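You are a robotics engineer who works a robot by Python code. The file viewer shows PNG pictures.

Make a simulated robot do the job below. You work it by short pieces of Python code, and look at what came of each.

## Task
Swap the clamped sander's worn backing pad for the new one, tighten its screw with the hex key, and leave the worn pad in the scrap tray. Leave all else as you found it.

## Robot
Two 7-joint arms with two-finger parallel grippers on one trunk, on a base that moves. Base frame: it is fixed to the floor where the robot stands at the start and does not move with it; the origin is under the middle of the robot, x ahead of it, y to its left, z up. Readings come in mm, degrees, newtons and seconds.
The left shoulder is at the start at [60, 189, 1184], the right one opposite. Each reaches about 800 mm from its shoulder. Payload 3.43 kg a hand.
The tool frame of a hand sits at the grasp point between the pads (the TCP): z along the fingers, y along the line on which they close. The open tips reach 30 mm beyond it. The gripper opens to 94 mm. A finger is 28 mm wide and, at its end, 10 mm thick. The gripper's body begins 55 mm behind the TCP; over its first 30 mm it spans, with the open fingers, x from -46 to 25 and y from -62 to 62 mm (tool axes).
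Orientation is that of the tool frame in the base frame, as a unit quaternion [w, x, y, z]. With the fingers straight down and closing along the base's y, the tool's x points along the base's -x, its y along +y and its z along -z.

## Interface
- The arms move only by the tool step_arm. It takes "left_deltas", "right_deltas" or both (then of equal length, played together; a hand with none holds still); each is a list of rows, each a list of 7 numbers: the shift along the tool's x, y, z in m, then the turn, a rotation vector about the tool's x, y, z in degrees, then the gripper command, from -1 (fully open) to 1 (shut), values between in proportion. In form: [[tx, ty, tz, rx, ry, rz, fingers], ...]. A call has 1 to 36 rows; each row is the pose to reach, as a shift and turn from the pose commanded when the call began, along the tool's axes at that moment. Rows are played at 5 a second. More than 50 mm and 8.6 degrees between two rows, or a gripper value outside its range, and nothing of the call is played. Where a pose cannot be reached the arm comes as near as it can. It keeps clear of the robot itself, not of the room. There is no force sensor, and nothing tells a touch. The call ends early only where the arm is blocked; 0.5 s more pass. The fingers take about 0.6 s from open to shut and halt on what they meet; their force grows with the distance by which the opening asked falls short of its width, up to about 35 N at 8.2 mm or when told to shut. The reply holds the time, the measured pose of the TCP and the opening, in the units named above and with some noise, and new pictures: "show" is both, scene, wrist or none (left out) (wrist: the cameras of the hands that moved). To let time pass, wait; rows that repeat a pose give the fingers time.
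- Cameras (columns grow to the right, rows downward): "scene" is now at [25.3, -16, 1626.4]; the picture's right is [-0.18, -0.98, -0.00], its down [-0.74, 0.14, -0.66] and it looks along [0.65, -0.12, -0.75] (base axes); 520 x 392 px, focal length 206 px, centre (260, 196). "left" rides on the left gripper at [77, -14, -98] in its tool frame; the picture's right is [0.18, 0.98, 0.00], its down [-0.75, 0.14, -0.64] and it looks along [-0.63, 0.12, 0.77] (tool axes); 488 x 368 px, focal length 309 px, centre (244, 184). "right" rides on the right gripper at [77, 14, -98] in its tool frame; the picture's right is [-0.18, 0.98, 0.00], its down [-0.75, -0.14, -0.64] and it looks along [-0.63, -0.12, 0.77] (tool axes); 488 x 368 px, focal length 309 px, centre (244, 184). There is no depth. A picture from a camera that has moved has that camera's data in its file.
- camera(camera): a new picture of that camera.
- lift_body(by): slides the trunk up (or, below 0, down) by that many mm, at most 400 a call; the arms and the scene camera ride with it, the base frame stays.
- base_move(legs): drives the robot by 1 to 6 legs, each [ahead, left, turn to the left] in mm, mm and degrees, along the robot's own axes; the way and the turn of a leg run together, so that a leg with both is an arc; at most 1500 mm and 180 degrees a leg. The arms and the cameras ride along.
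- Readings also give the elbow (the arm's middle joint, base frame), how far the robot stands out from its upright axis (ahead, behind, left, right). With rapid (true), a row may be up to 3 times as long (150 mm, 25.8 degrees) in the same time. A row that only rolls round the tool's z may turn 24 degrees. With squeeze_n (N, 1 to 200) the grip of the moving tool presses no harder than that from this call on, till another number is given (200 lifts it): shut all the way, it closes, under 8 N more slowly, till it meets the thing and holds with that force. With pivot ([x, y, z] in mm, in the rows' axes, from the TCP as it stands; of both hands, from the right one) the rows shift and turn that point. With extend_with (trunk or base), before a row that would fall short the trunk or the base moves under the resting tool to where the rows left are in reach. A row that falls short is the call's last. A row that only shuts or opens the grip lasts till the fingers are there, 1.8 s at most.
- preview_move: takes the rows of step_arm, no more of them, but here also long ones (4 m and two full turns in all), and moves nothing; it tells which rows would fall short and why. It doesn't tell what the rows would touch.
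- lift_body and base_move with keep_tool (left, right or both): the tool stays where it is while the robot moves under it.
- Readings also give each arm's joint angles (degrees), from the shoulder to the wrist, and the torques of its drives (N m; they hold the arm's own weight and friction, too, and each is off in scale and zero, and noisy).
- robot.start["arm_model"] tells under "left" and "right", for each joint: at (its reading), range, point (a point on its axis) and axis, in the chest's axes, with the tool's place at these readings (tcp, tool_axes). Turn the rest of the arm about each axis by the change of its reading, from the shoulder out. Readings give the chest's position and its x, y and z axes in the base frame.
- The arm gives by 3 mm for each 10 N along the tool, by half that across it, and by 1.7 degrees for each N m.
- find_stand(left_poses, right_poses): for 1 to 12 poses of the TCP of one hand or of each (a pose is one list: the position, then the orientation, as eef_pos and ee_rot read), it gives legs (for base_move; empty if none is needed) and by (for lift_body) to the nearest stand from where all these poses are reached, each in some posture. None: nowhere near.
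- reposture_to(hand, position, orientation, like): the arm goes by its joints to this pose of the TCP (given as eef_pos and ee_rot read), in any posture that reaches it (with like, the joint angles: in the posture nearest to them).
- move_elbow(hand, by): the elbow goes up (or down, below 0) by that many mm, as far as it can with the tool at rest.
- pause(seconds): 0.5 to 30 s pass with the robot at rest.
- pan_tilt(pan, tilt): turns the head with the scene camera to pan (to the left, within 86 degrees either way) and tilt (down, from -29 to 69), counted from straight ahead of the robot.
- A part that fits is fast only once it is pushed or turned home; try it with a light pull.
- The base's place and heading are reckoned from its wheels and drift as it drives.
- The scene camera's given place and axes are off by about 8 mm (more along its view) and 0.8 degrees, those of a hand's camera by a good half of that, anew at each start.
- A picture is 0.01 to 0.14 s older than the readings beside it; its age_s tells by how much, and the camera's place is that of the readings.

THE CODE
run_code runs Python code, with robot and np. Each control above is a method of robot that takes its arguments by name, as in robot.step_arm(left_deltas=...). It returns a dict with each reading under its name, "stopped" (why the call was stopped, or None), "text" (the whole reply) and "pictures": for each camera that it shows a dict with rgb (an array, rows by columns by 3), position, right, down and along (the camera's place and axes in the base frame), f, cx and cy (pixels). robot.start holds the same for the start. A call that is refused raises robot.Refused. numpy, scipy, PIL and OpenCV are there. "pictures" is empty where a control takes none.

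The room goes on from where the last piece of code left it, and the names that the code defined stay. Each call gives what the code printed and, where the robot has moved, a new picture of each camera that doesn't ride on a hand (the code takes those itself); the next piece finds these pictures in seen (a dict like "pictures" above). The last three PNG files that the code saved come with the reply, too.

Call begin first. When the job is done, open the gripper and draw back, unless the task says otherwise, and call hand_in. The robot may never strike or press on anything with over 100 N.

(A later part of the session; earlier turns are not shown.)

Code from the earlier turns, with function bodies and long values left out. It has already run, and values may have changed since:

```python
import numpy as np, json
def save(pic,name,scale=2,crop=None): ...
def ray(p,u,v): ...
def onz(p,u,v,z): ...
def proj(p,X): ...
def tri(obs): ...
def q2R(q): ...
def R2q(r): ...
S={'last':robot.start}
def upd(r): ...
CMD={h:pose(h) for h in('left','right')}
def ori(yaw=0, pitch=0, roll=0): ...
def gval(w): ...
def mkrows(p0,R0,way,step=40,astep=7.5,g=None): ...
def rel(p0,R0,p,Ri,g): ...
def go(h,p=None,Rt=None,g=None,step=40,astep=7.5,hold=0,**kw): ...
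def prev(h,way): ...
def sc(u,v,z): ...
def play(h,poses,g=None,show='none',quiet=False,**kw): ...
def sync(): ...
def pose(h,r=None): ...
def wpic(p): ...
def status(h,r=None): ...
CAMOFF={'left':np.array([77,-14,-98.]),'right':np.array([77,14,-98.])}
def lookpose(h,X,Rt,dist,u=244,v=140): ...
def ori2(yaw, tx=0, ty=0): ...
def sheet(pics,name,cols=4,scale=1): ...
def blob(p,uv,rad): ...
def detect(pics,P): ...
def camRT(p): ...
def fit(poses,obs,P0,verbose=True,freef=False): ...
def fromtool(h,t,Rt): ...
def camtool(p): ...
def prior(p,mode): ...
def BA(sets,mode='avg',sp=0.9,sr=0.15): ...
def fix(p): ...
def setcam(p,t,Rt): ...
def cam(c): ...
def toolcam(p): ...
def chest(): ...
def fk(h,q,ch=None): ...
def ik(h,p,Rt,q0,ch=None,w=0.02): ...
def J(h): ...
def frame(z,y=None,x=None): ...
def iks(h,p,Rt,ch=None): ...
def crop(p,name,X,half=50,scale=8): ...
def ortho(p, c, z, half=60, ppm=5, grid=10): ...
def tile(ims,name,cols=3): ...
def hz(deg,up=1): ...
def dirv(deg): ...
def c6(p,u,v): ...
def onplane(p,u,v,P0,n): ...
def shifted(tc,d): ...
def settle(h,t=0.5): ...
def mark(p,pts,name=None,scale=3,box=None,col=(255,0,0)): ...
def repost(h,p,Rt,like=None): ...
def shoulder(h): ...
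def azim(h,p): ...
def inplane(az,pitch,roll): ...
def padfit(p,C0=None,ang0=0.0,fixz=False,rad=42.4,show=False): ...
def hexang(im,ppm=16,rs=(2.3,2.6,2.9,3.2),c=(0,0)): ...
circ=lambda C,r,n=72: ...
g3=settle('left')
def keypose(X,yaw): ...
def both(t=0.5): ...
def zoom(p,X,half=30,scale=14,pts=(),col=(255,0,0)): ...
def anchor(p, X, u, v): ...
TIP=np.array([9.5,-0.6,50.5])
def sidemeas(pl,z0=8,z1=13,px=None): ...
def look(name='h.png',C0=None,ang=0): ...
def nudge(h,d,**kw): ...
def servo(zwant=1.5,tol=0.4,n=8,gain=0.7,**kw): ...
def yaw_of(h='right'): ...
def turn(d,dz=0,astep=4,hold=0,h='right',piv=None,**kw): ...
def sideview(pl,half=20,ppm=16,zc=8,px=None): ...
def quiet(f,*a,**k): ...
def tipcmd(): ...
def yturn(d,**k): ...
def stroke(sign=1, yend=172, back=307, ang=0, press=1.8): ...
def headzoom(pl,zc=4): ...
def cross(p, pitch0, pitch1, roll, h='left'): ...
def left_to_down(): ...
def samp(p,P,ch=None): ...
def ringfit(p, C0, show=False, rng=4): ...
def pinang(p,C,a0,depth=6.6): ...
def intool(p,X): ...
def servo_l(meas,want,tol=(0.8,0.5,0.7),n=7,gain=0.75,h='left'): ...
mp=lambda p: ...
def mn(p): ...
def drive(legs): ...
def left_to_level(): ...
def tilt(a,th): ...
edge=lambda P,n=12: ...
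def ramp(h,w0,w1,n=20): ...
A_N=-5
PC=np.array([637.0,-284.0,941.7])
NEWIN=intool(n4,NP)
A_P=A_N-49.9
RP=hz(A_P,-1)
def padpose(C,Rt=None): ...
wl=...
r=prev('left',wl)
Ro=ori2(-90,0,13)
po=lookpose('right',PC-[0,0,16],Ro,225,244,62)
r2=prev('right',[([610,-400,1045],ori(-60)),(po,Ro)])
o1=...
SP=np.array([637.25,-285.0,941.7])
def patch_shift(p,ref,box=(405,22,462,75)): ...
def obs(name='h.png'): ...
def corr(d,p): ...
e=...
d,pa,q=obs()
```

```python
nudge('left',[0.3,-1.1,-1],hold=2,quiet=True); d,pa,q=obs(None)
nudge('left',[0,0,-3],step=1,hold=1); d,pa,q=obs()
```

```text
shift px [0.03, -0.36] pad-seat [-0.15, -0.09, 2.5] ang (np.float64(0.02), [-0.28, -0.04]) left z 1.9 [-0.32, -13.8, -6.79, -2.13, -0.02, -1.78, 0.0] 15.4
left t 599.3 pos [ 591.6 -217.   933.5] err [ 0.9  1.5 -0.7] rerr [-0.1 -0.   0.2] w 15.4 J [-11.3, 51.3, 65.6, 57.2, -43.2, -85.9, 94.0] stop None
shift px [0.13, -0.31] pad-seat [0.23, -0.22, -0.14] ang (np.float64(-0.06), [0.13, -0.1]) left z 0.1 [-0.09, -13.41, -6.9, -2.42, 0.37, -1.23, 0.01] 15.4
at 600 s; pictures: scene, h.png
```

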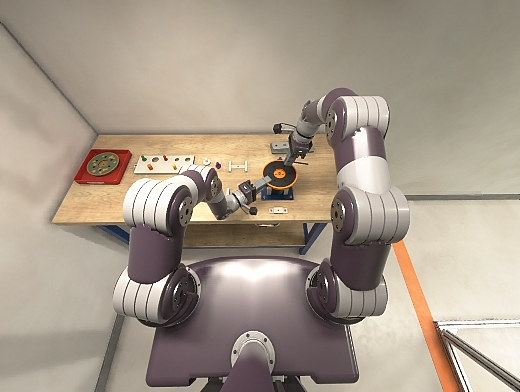

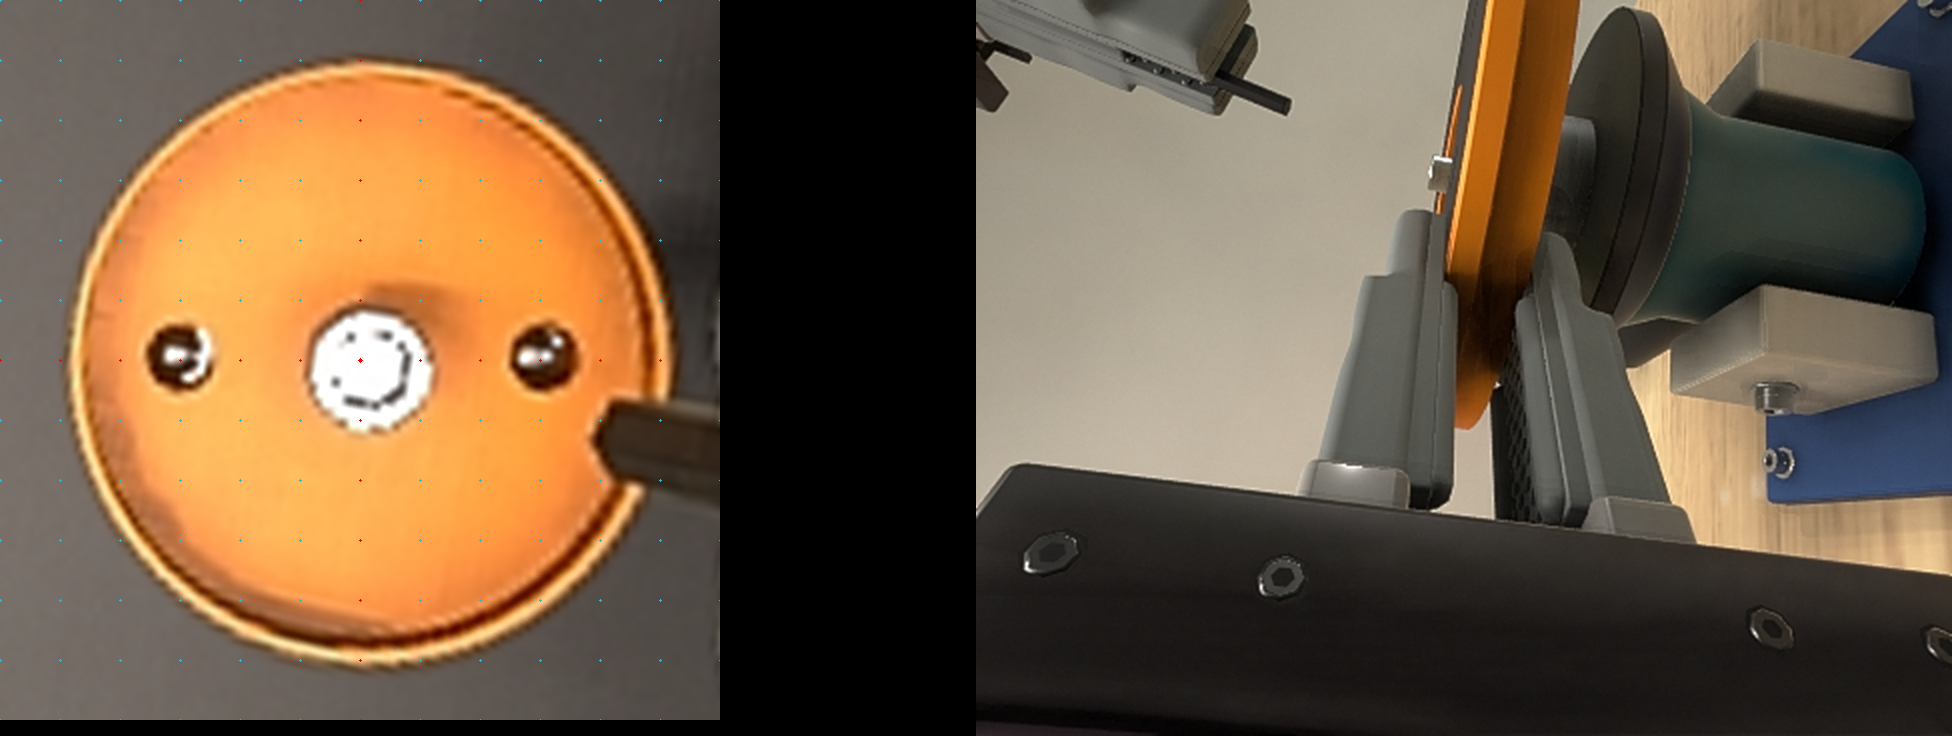

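```python
ramp('left',14,26,6); d,pa,q=obs(None); la=cam('left')
nudge('left',[0,0,0.5],quiet=True)
ramp('left',26,14,6); go('left',g=1.0,hold=3,quiet=True); d,pa,q=obs(None); lb=cam('left')
tile([mark(p,[],None,8,(195,40,295,130)) for p in(la,lb,g3)],'h.png',2)
```

```text
left t 601.5 pos [ 592.8 -219.1  933.2] err [ 2.1 -0.6 -1. ] rerr [-0.   0.2  0. ] w 26.3 J [-11.4, 51.3, 65.5, 57.3, -43.1, -85.6, 94.2] stop None
shift px [0.08, -0.39] pad-seat [0.08, -0.06, 0.03] ang (np.float64(-0.33), [-0.08, -0.07]) left z -0.6 [-0.01, -13.12, -6.45, -1.86, 0.09, -1.34, 0.01] 26.3
left t 603.9 pos [ 591.7 -217.1  933.9] err [ 1.   1.4 -0.8] rerr [0.1 0.1 0.1] w 15.6 J [-11.2, 51.2, 65.6, 57.4, -43.3, -85.7, 94.1] stop None
shift px [0.06, -0.34] pad-seat [0.06, -0.16, -0.01] ang (np.float64(-0.33), [-0.1, -0.15]) left z 0.6 [-0.38, -13.2, -6.27, -1.91, -0.01, -1.34, 0.03] 15.4
at 606 s; pictures: scene, h.png
```

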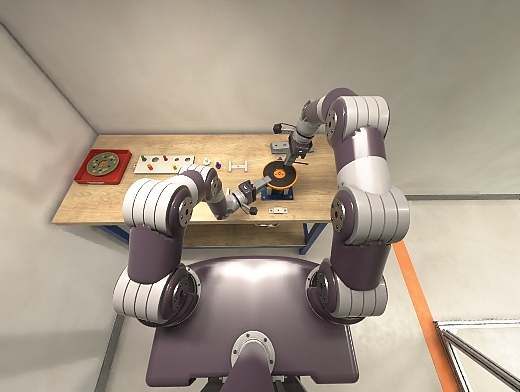

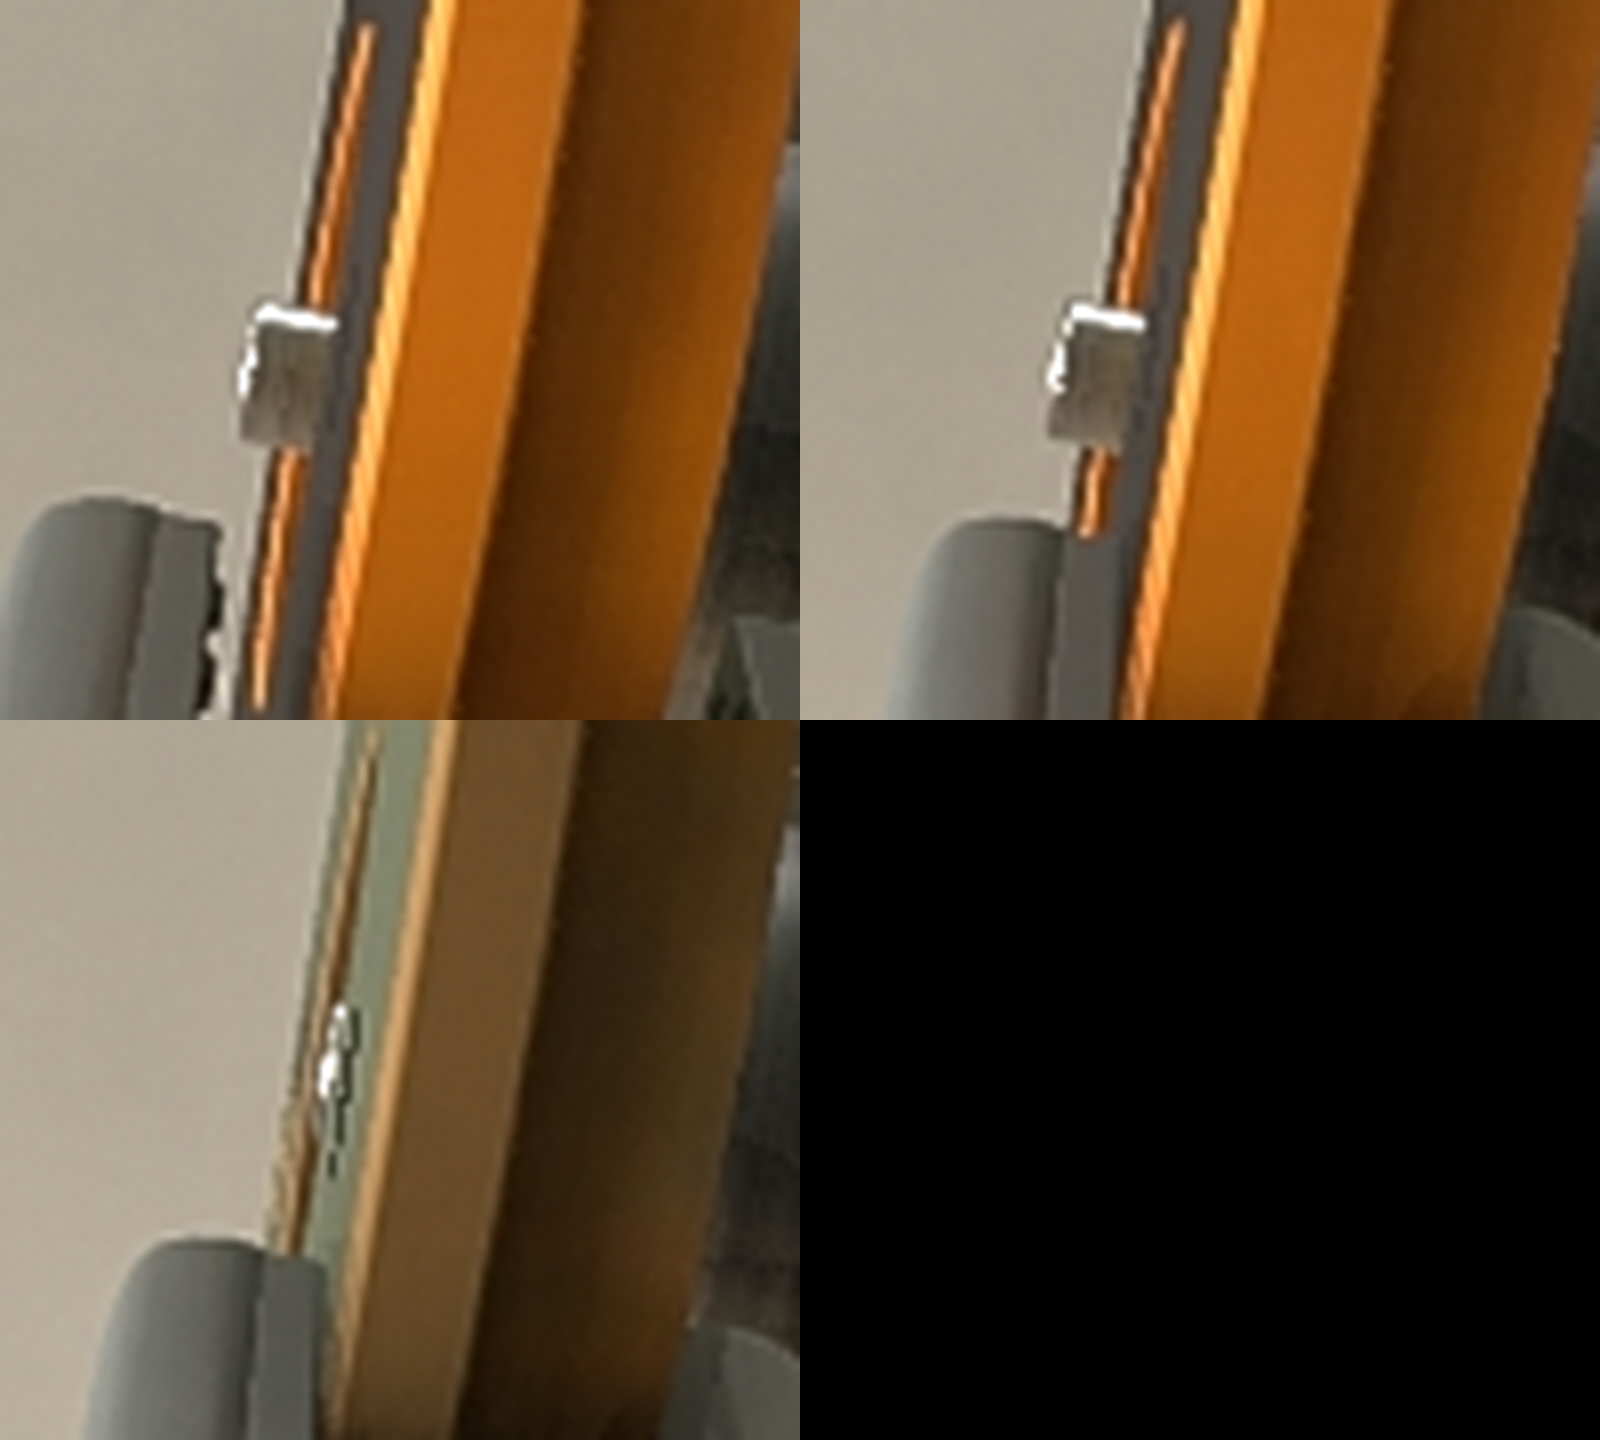

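```python
PC=SP.copy(); HEAD=PC-[0,0,0.8]
ql=anchor(lb,PC,235.1,86.2); LREF={k:ql[k] for k in('position','right','down','along')}; print(ql['position']-lb['position'])
_padfit_worn=padfit
def padfit(p,C0=None,ang0=0.0,**k):
    C=ringfit(p,PC,rng=5)
    return None if C is None else np.r_[C,0.0]
ST={'hh':5.0,'yaw':0.0}
go('right',*keypose(HEAD+[0,0,35],-60),step=15,quiet=True)
go('right',*keypose(HEAD+[0,0,28],0),quiet=True)
pa_=settle('right'); Ca=ringfit(pa_,PC,True)
go('right',*keypose(HEAD+[0,0,28],75),quiet=True); go('right',*keypose(HEAD+[0,0,25],150)); ST['yaw']=150.
pb_=settle('right'); Cb=ringfit(pb_,PC,True)
os_=[ortho(p,C[:2],C[2]+4.2,8,40,0) for p,C in((pa_,Ca),(pb_,Cb),(q,SP))]
for o in os_: print([(round(abs(z),1),round(np.degrees(np.angle(z))/6,1)) for z in hexang(o,40,(2.6,2.9,3.2))])
tile(os_,'o.png',3)
off,pr_,pl_,a,b=look()
```

```text
[-0.2 -0.3 -0.5]
ring [637.14, -284.83, 942.06] 100 res [0.12, -0.07] 0.13
right t 614.4 pos [ 628.4 -280.8 1014.6] err [-0.4 -0.  -1.8] rerr [-0.1  0.4  0.3] w 4.3 J [-10.8, 35.5, 25.6, 71.3, -0.1, 47.8, -139.7] stop None
ring [637.51, -285.39, 942.37] 98 res [0.07, -0.05] 0.1
[(np.float64(2.8), np.float64(-25.3)), (np.float64(6.6), np.float64(-29.7)), (np.float64(8.2), np.float64(29.7))]
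[(np.float64(5.2), np.float64(10.0)), (np.float64(5.9), np.float64(13.1)), (np.float64(5.6), np.float64(9.9))]
[(np.float64(6.5), np.float64(-14.5)), (np.float64(5.4), np.float64(-8.6)), (np.float64(2.9), np.float64(-0.4))]
right cam: tip-head [-0.59, 0.23, 23.46] pad ang 0.0 | along s 0.13  left cam: s 7.0 ztip 8.03 | world tip [-0.3 -0.1 24.1] w 4.3 tq [-0.39, -15.05, -9.94, -4.3, 0.04, 0.04, 0.03]
at 615 s; pictures: scene, o.png, h.png
```

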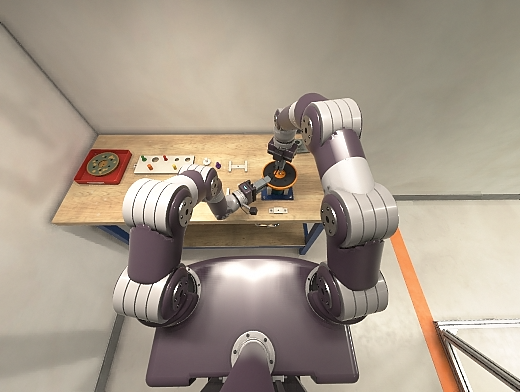

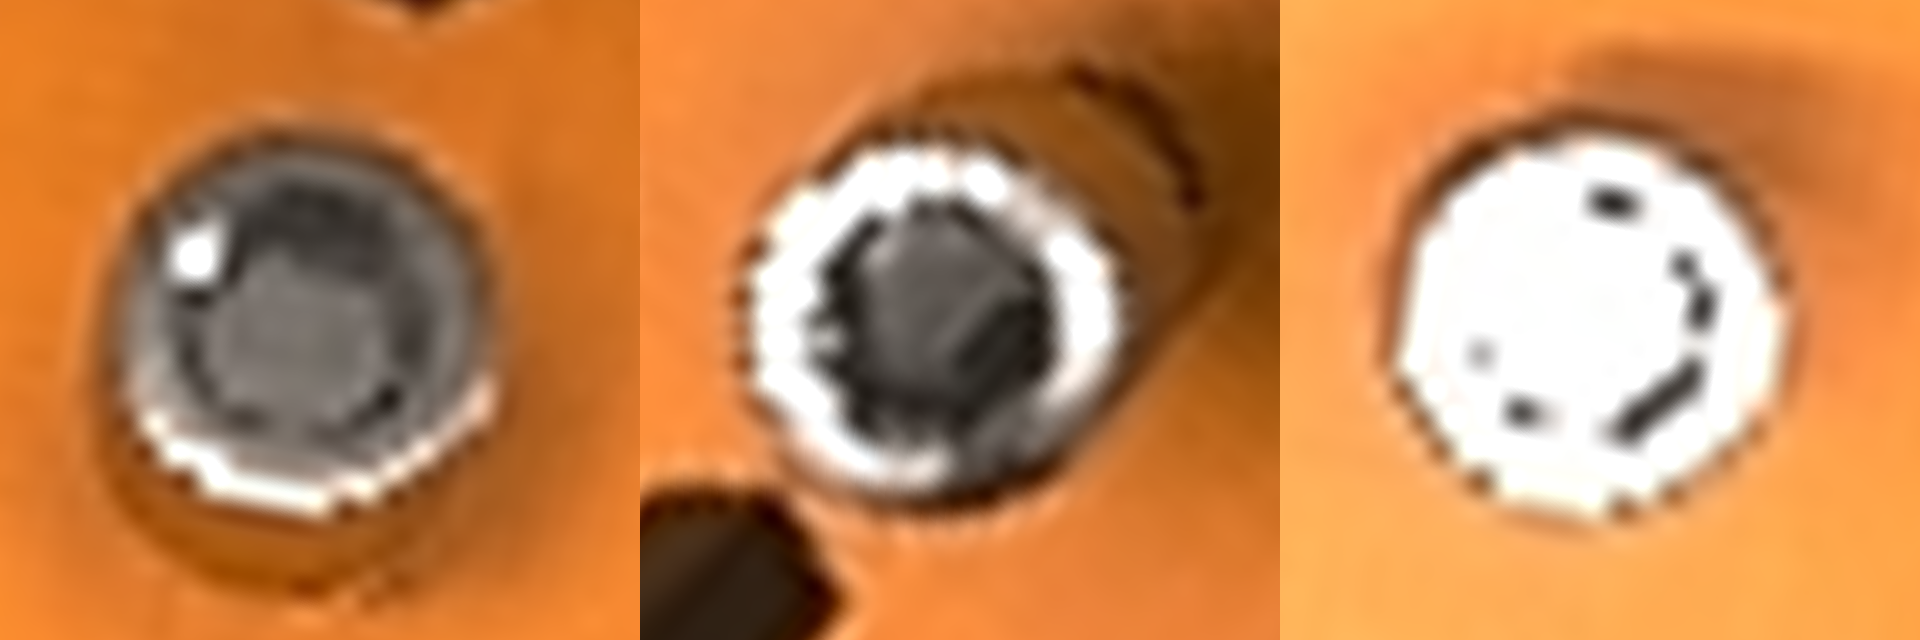

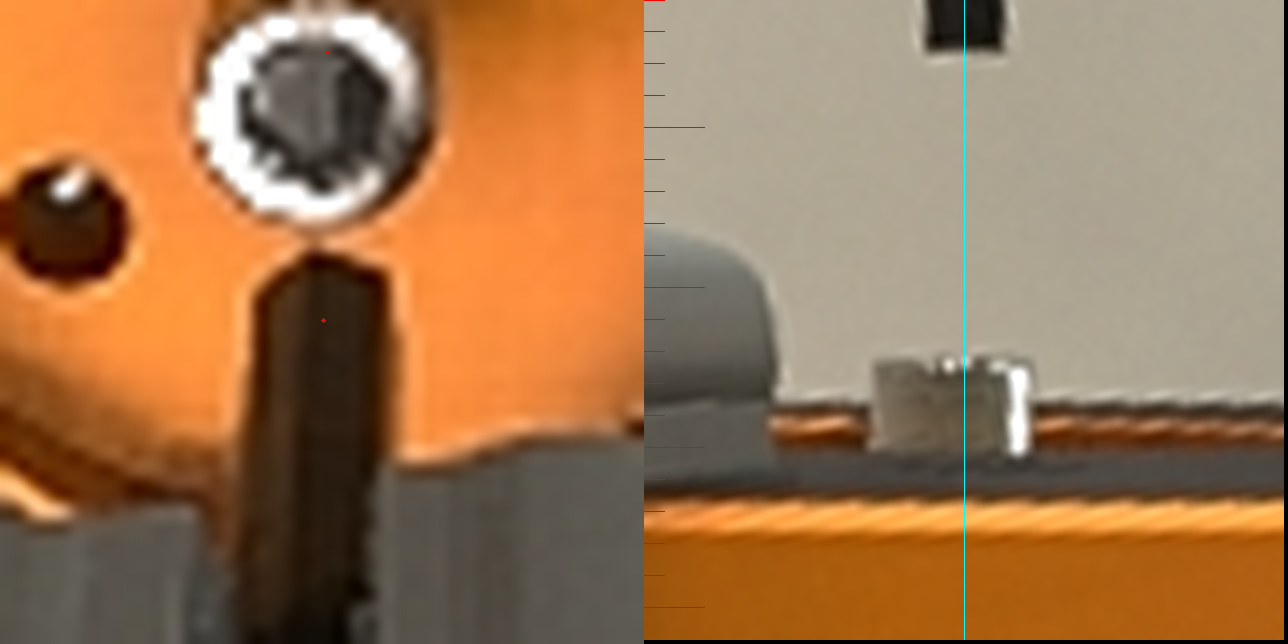

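```python
def padfit(p,C0=None,ang0=0.0,**k):
    C=ringfit(p,PC,rng=5)
    return None if C is None else np.r_[C+SOFF,0.0]
SOFF=np.array([0,0.4,-0.5])
yturn(-13,quiet=True)
nudge('right',[0,0,HEAD[2]+5+4-tipcmd()[2]],step=3,quiet=True)
off=servo(zwant=7.0,tol=0.45)
off,pr_,pl_,a1_,b1_=look(None)
nudge('right',[0,0,-(off[2]-5)-3.3-1.3],step=1.2,hold=1)
off,pr_,pl_,a2_,b2_=look(None)
tile([a1_,b1_,a2_,b2_],'h.png',2)
```

```text
right cam: tip-head [-0.84, -0.91, 7.5] pad ang 0.0 | along s 1.22  left cam: s 0.83 ztip 8.03 | world tip [ 0.5 -0.7  7.7] w 4.3 tq [-0.52, -15.27, -10.21, -4.01, 0.03, 0.06, 0.0]
right cam: tip-head [-0.72, 0.09, 7.44] pad ang 0.0 | along s 0.31  left cam: s -0.06 ztip 8.03 | world tip [ 0.1 -0.6  7.4] w 4.3 tq [-0.28, -15.34, -10.18, -4.0, 0.05, 0.06, 0.0]
right cam: tip-head [-0.01, -0.46, 8.07] pad ang 0.0 | along s 0.39  left cam: s 0.0 ztip 8.03 | world tip [ 0.5 -0.5  8.6] w 4.3 tq [-0.29, -15.39, -10.11, -4.16, 0.04, 0.01, 0.04]
right cam: tip-head [0.01, -0.47, 8.11] pad ang 0.0 | along s 0.39  left cam: s 0.0 ztip 8.03 | world tip [ 0.5 -0.5  8.6] w 4.3 tq [-0.32, -15.46, -10.08, -4.13, 0.03, 0.04, -0.01]
right cam: tip-head [1.11, -0.49, 6.97] pad ang 0.0 | along s -0.2  left cam: s -0.57 ztip 7.91 | world tip [ 2.1 -1.1  7.3] w 4.3 tq [-0.39, -15.3, -10.01, -4.18, 0.04, 0.03, 0.02]
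right cam: tip-head [0.22, 0.52, 6.92] pad ang 0.0 | along s -0.56  left cam: s -0.95 ztip 7.84 | world tip [1.  0.2 7.5] w 4.3 tq [-0.6, -15.4, -10.12, -4.03, 0.02, 0.08, 0.01]
right cam: tip-head [0.24, 0.52, 6.94] pad ang 0.0 | along s -0.56  left cam: s -0.95 ztip 7.91 | world tip [1.  0.2 7.5] w 4.3 tq [-0.14, -15.48, -10.09, -4.07, 0.06, 0.05, 0.01]
right cam: tip-head [-0.67, 0.5, 5.94] pad ang 0.0 | along s -0.06  left cam: s -0.44 ztip 6.84 | world tip [-0.3  0.6  6.8] w 4.3 tq [-0.16, -15.51, -9.96, -4.05, 0.03, 0.03, -0.03]
right cam: tip-head [0.45, -0.55, 7.01] pad ang 0.0 | along s 0.22  left cam: s -0.15 ztip 7.91 | world tip [ 1.1 -0.8  6.3] w 4.3 tq [-0.22, -15.35, -9.99, -4.16, 0.07, 0.05, 0.01]
right t 628.2 pos [ 630.3 -278.5  996.6] err [-0.1  0.1  3.5] rerr [-0.1  0.2  0.4] w 4.3 J [-10.9, 38.0, 26.2, 70.1, -0.2, 45.8, -126.7] stop None
right cam: tip-head [0.25, -0.57, 4.7] pad ang 0.0 | along s 0.34  left cam: s -0.05 ztip 5.03 | world tip [ 0.5 -0.7  4.9] w 4.3 tq [-0.42, -12.18, -7.78, -2.84, 0.05, -0.2, -0.01]
at 629 s; pictures: scene, h.png
```

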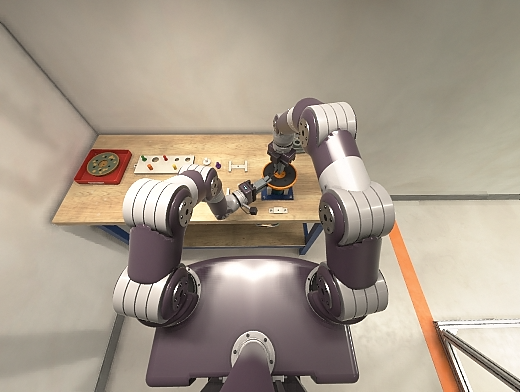

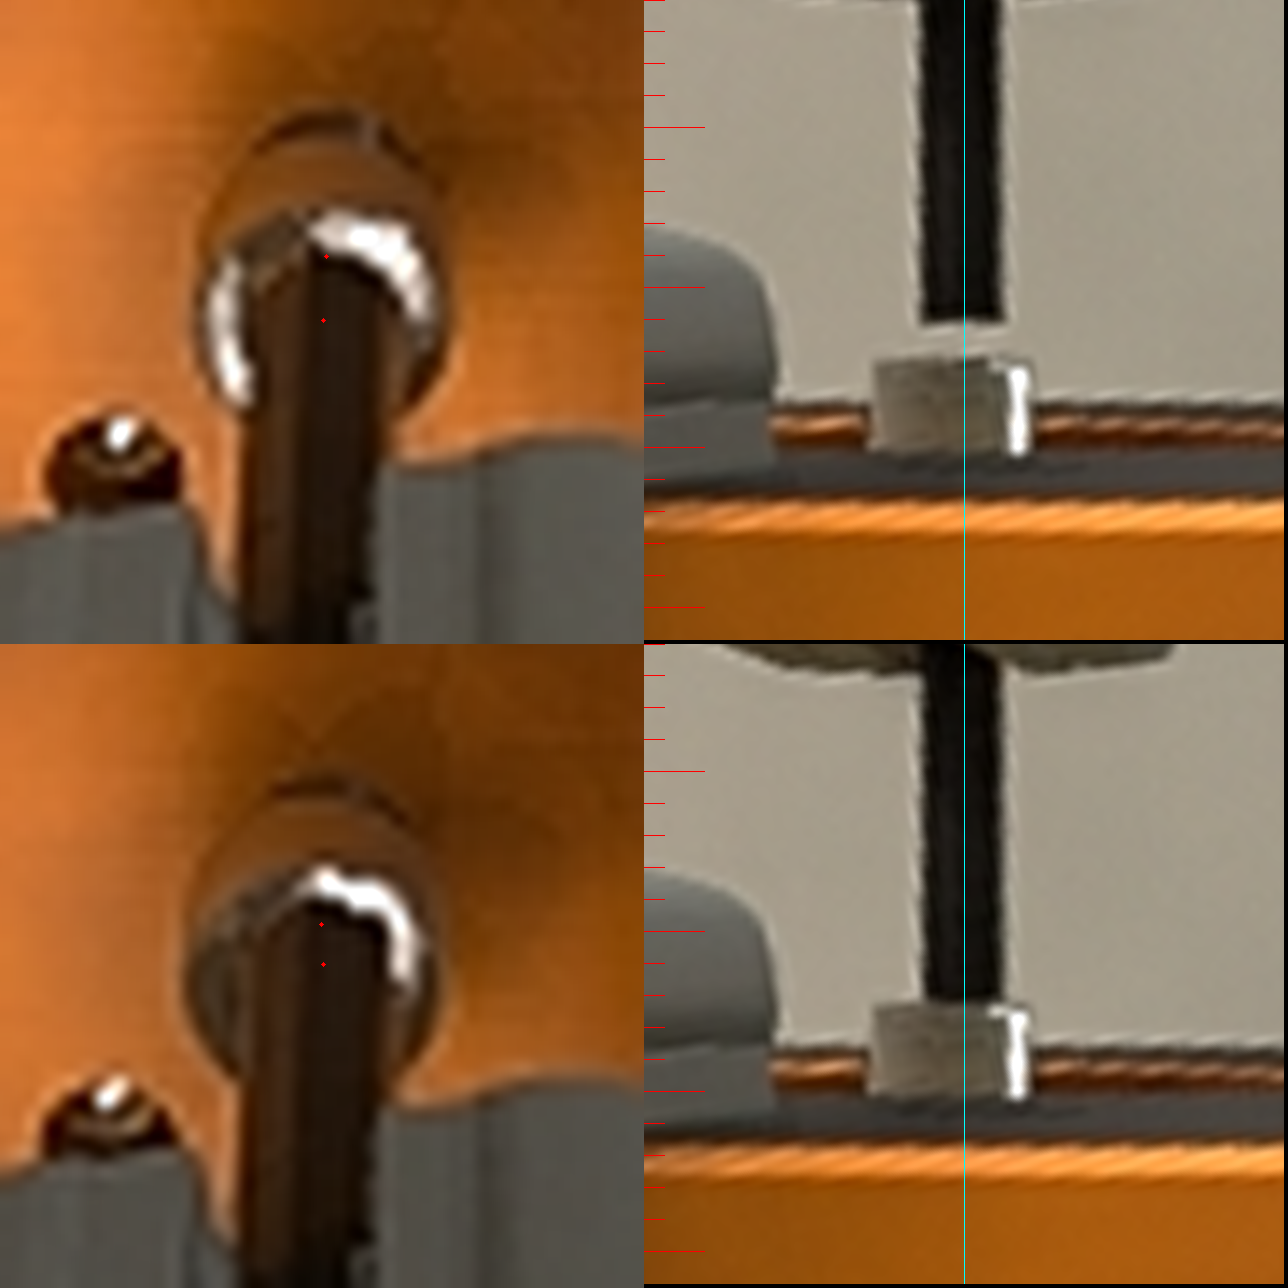

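```python
nudge('right',[0.55,0.8,1.8],hold=1,quiet=True); off,pr_,pl_,a1_,b1_=look(None)
turn(6,astep=2,quiet=True); turn(-12,astep=2,dz=-1.0,quiet=True); turn(6,astep=2,dz=-0.8)
off,pr_,pl_,a2_,b2_=look(None)
tile([a1_,b1_,a2_,b2_],'h.png',2)
```

```text
right cam: tip-head [-0.37, 0.39, 3.89] pad ang 0.0 | along s -0.13  left cam: s -0.51 ztip 5.09 | world tip [0.8 0.5 3.6] w 4.3 tq [0.51, -15.07, -9.93, -3.93, -0.26, 0.04, 0.01]
right t 633.2 pos [ 629.5 -278.1  993.3] err [-1.5 -0.3  0.2] rerr [0.4 0.5 0.3] w 4.3 J [-10.9, 38.6, 26.1, 69.8, 0.4, 46.0, -127.0] stop None
right cam: tip-head [-0.1, 0.68, 1.14] pad ang 0.0 | along s -0.52  left cam: s -0.95 ztip 4.97 | world tip [0.3 1.5 1.3] w 4.3 tq [0.53, -14.63, -9.38, -3.92, -0.26, -0.2, 0.03]
at 634 s; pictures: scene, h.png
```

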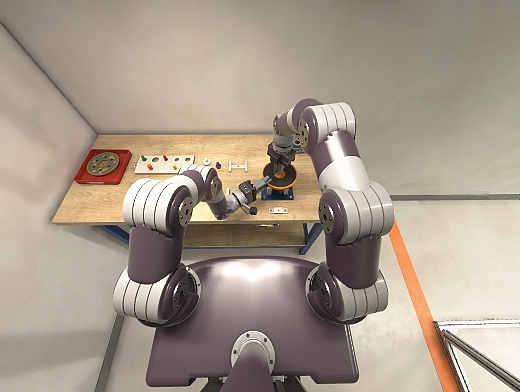

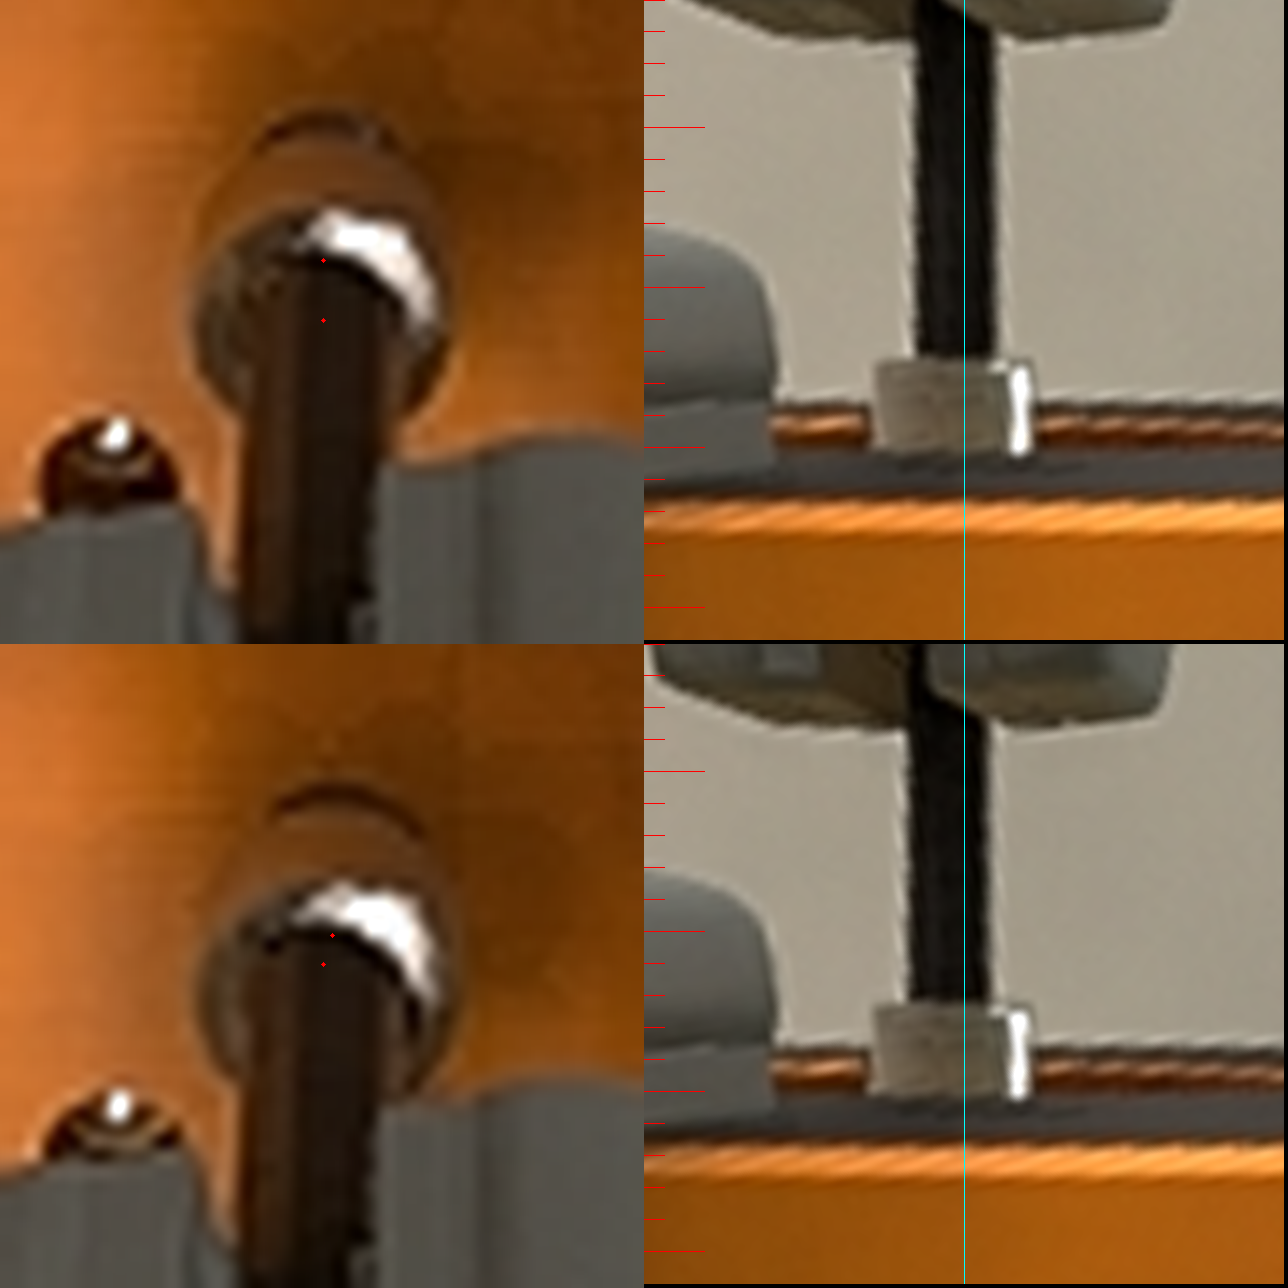

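```python
nudge('right',[-0.2,-0.3,-1.0],quiet=True)
ims=[headzoom(pl_)]
for i in range(3):
    yturn(-95,dz=-0.27,astep=4,quiet=True); off,pr_,pl_,a,b=look(None); ims.append(headzoom(pl_)); print(ST['yaw'],yaw_of(),J('right'))
tile(ims+[a,b],'o.png',3)
```

```text
right cam: tip-head [0.88, 0.05, 0.94] pad ang 0.0 | along s -0.52  left cam: s -0.87 ztip 5.66 | world tip [0.7 0.9 1.3] w 4.3 tq [-0.23, -13.52, -8.65, -3.26, -0.03, -0.13, -0.01]
42.0 42.000000000000036 [-10.7  41.4  24.4  66.7   0.   47.7 -32. ]
right cam: tip-head [0.45, -0.93, 0.63] pad ang 0.0 | along s 0.53  left cam: s -0.85 ztip 5.16 | world tip [0.9 0.  1.1] w 4.3 tq [0.43, -13.55, -8.66, -3.6, -0.24, -0.36, 0.01]
-53.0 -52.999999999999964 [-8.9 40.9 24.6 67.5  0.4 47.2 60.7]
right cam: tip-head [-0.7, -0.26, 0.14] pad ang 0.0 | along s 0.59  left cam: s -0.81 ztip 5.03 | world tip [0.  0.3 1. ] w 4.3 tq [-0.08, -14.23, -9.42, -4.23, -0.02, -0.53, 0.05]
-148.0 -147.99999999999994 [ -9.6  38.2  26.1  70.8   0.   45.3 156.8]
at 651 s; pictures: scene, o.png
```

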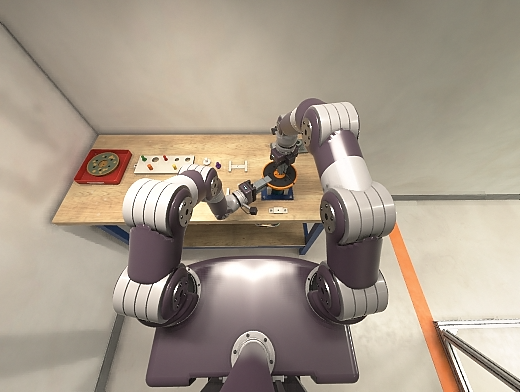

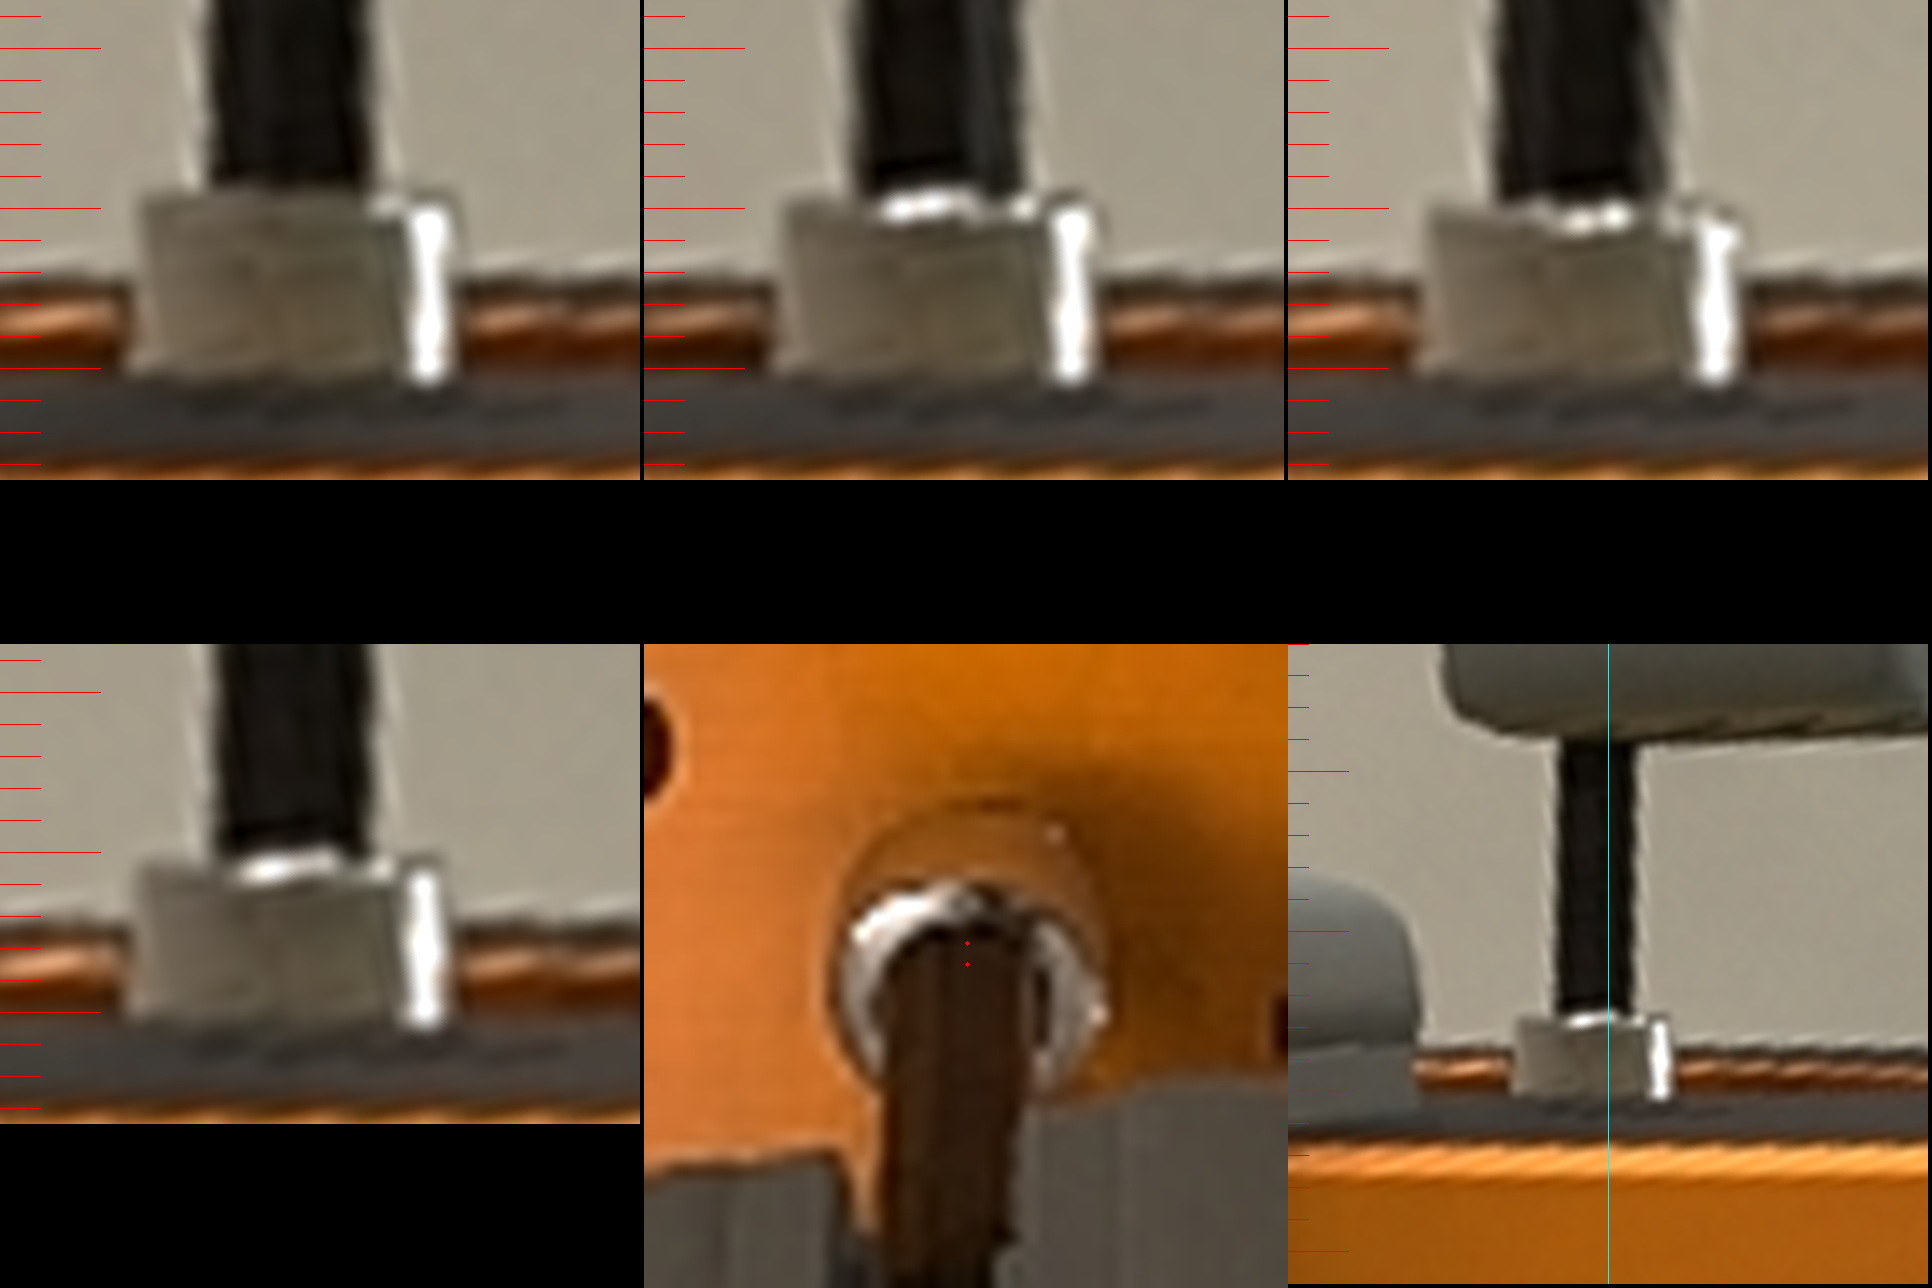

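```python
TIP=np.array([10.25,-0.25,50.5]); SOFF=np.array([0.1,0.28,-0.5])
ST['hh']=0.14+3.45
def tq7(): return S['last']['right_joint torques'][6]
def yawerr(): return np.degrees((pose('right')[1]*CMD['right'][1].inv()).as_rotvec())[2]
def reseat(back=300,play_=6,press=1.5):
    hh=ST['hh']
    yturn(play_,astep=2,quiet=True); nudge('right',[0,0,9],step=3,quiet=True)
    yturn(back,astep=8,quiet=True)
    nudge('right',[0,0,HEAD[2]+hh+3.0-tipcmd()[2]],step=2,quiet=True)
    off=quiet(servo,zwant=hh+2.0,tol=0.5,n=10); print('hover',off.round(2).tolist(),end=' ')
    nudge('right',[0,0,-(off[2]-hh)-3.45-press],step=1.5,quiet=True)
    for k in range(4):
        off,pr_,pl_,a,b=quiet(look,None); print('depth',round(off[2]-hh,2),end=' ')
        if off[2]-hh<-2.8: return True
        nudge('right',[-off[0],-off[1],1.5],hold=1,quiet=True)
        turn(8,astep=2,quiet=True); turn(-16,astep=2,dz=-0.8,quiet=True); turn(8,astep=2,dz=-0.7,quiet=True)
    return False
def rundown(yend=-148,seg=60):
    while ST['yaw']>yend+0.5:
        d=max(-seg,yend-ST['yaw']); yturn(d,dz=d/360,astep=5 if seg>20 else 2,quiet=True)
        if abs(tq7())>0.16 or S['last']['right_grip_width']>4.7 or abs(yawerr())>1.2 or S['fail']:
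            print('RESIST at yaw',ST['yaw'],'tq',S['last']['right_joint torques'],'w',S['last']['right_grip_width'],'yawerr',round(yawerr(),1)); res=False; break
    else: res=True
    off,pr_,pl_,a,b=quiet(look,None); ST['hh']=off[2]+3.45
    print('end yaw',ST['yaw'],off.round(2).tolist(),'hh',round(ST['hh'],2),'tq',S['last']['right_joint torques'],'Lw',S['last']['left_grip_width'])
    return res,pr_,pl_,a,b
ims=[]
for i in range(3):
    if not reseat(): print('not seated'); break
    ok,pr_,pl_,a,b=rundown(); ims.append(headzoom(pl_))
    if not ok: break
tile(ims+[a,b],'o.png',3)
```

```text
hover [-0.25, 0.26, 5.58] depth 0.28 depth -3.19 end yaw -148.0 [-0.39, 0.34, -0.78] hh 2.67 tq [-1.81, -13.42, -7.82, -2.55, 0.51, 0.53, -0.03] Lw 15.4
hover [-0.23, 0.4, 5.19] depth -3.24 end yaw -148.0 [-0.24, 0.36, -1.65] hh 1.8 tq [-1.12, -12.99, -8.73, -3.51, 0.51, -0.18, -0.02] Lw 15.4
hover [-0.23, 0.24, 4.0] depth -3.32 end yaw -148.0 [-0.15, 0.16, -2.57] hh 0.88 tq [-0.56, -13.27, -8.4, -3.29, 0.16, -0.3, 0.02] Lw 15.4
at 751 s; pictures: scene, o.png
```

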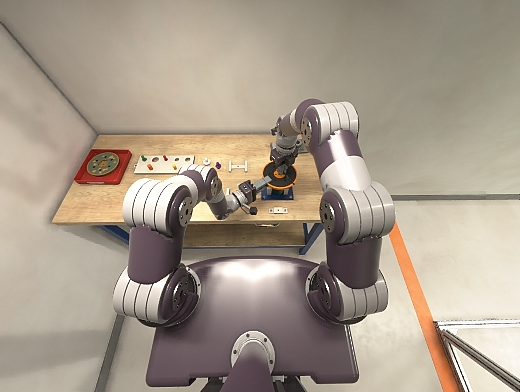

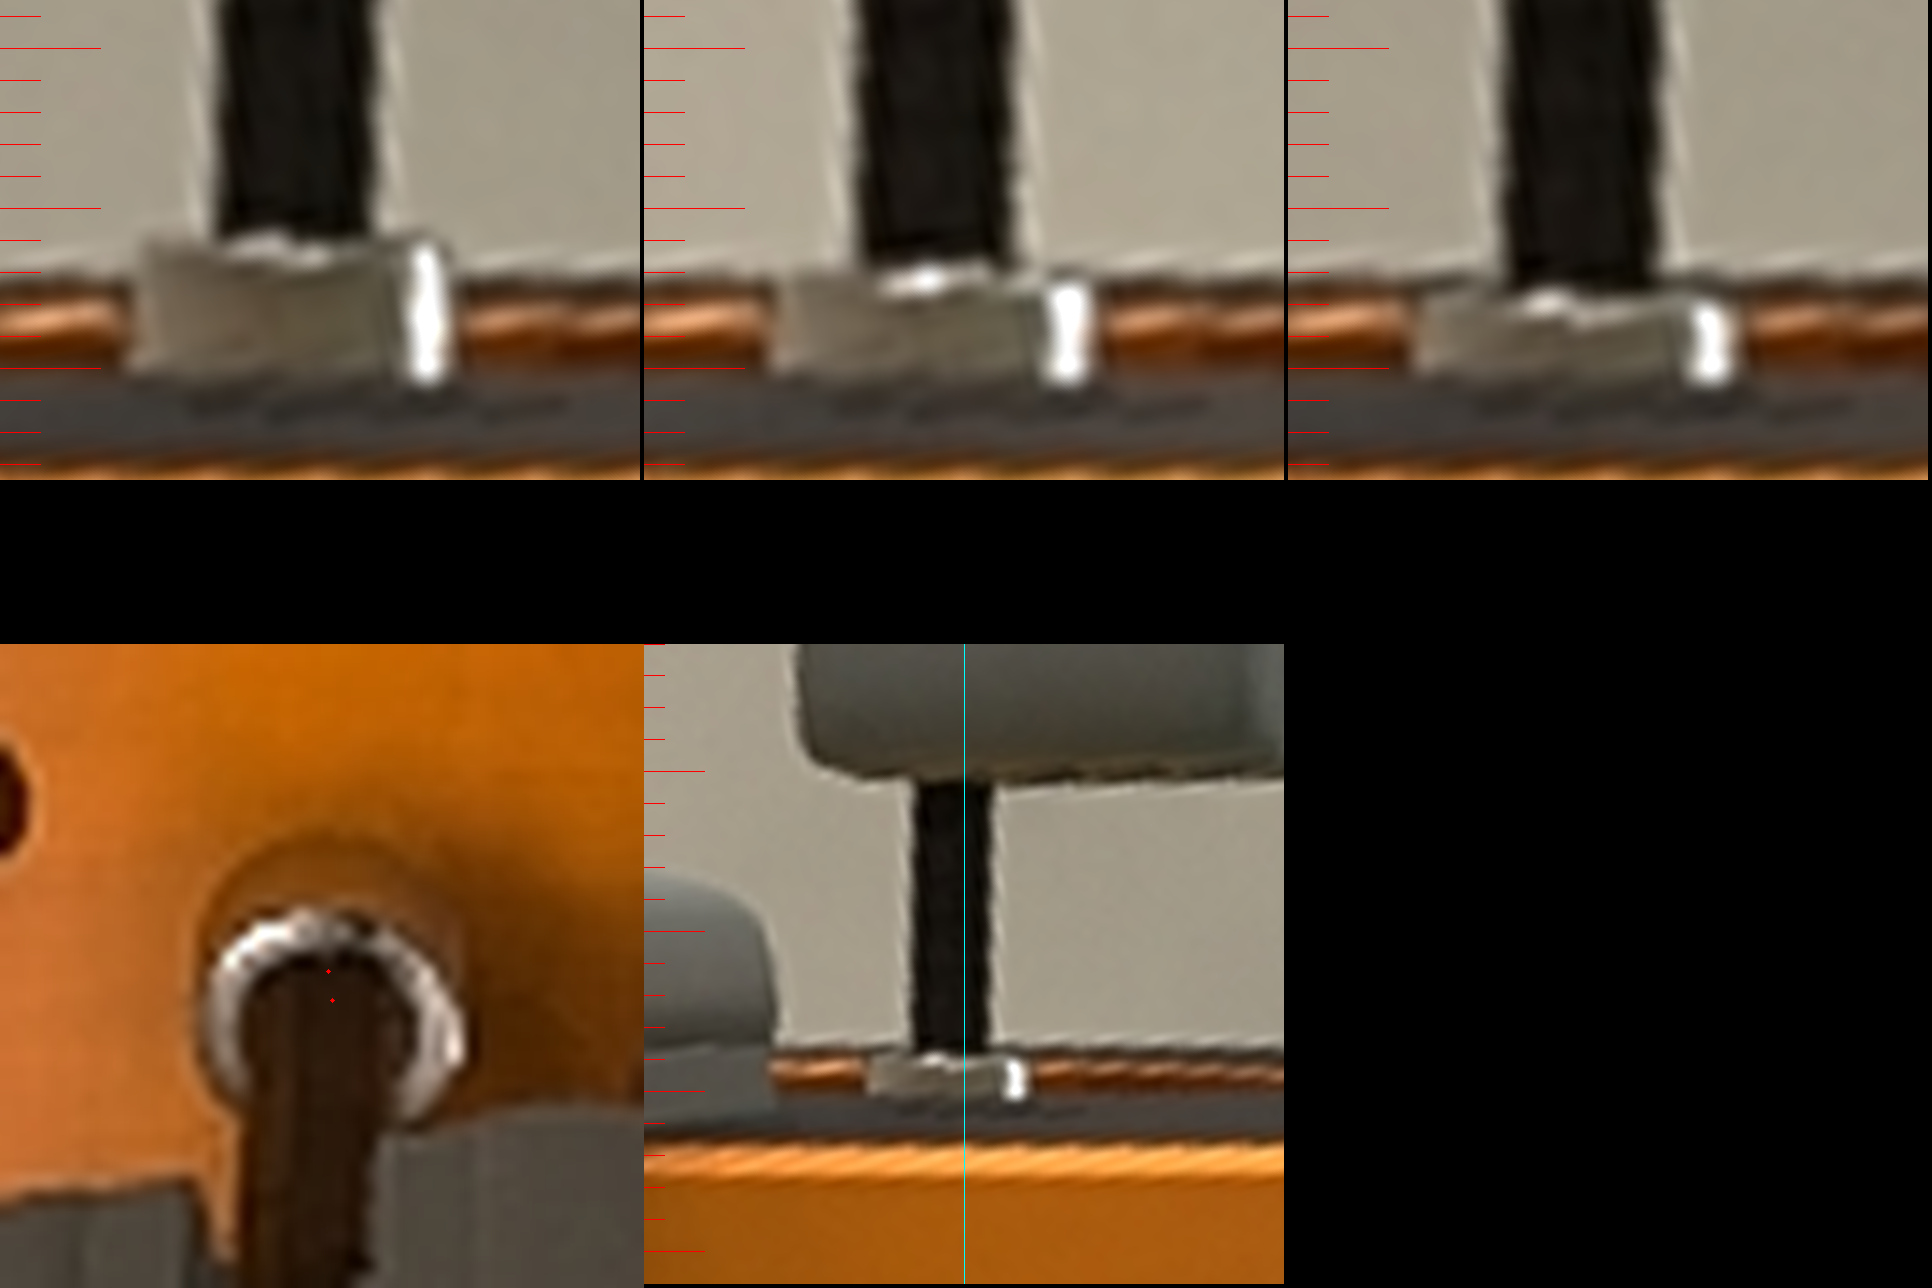

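```python
ims=[]
for seg in (20,8):
    if not reseat(): print('not seated'); break
    ok,pr_,pl_,a,b=rundown(seg=seg); ims.append(headzoom(pl_))
    if not ok: break
tile(ims+[a,b],'o.png',3)
```

```text
hover [0.31, -0.33, 3.02] depth -3.28 end yaw -148.0 [-0.18, 0.17, -3.39] hh 0.06 tq [-0.79, -13.44, -8.33, -2.76, 0.19, 0.13, -0.01] Lw 15.4
hover [-0.32, -0.3, 2.08] depth -3.36 end yaw -148.0 [-0.12, 0.13, -4.28] hh -0.83 tq [-0.73, -13.53, -7.75, -2.88, 0.16, -0.06, 0.05] Lw 15.4
at 859 s; pictures: scene, o.png
```

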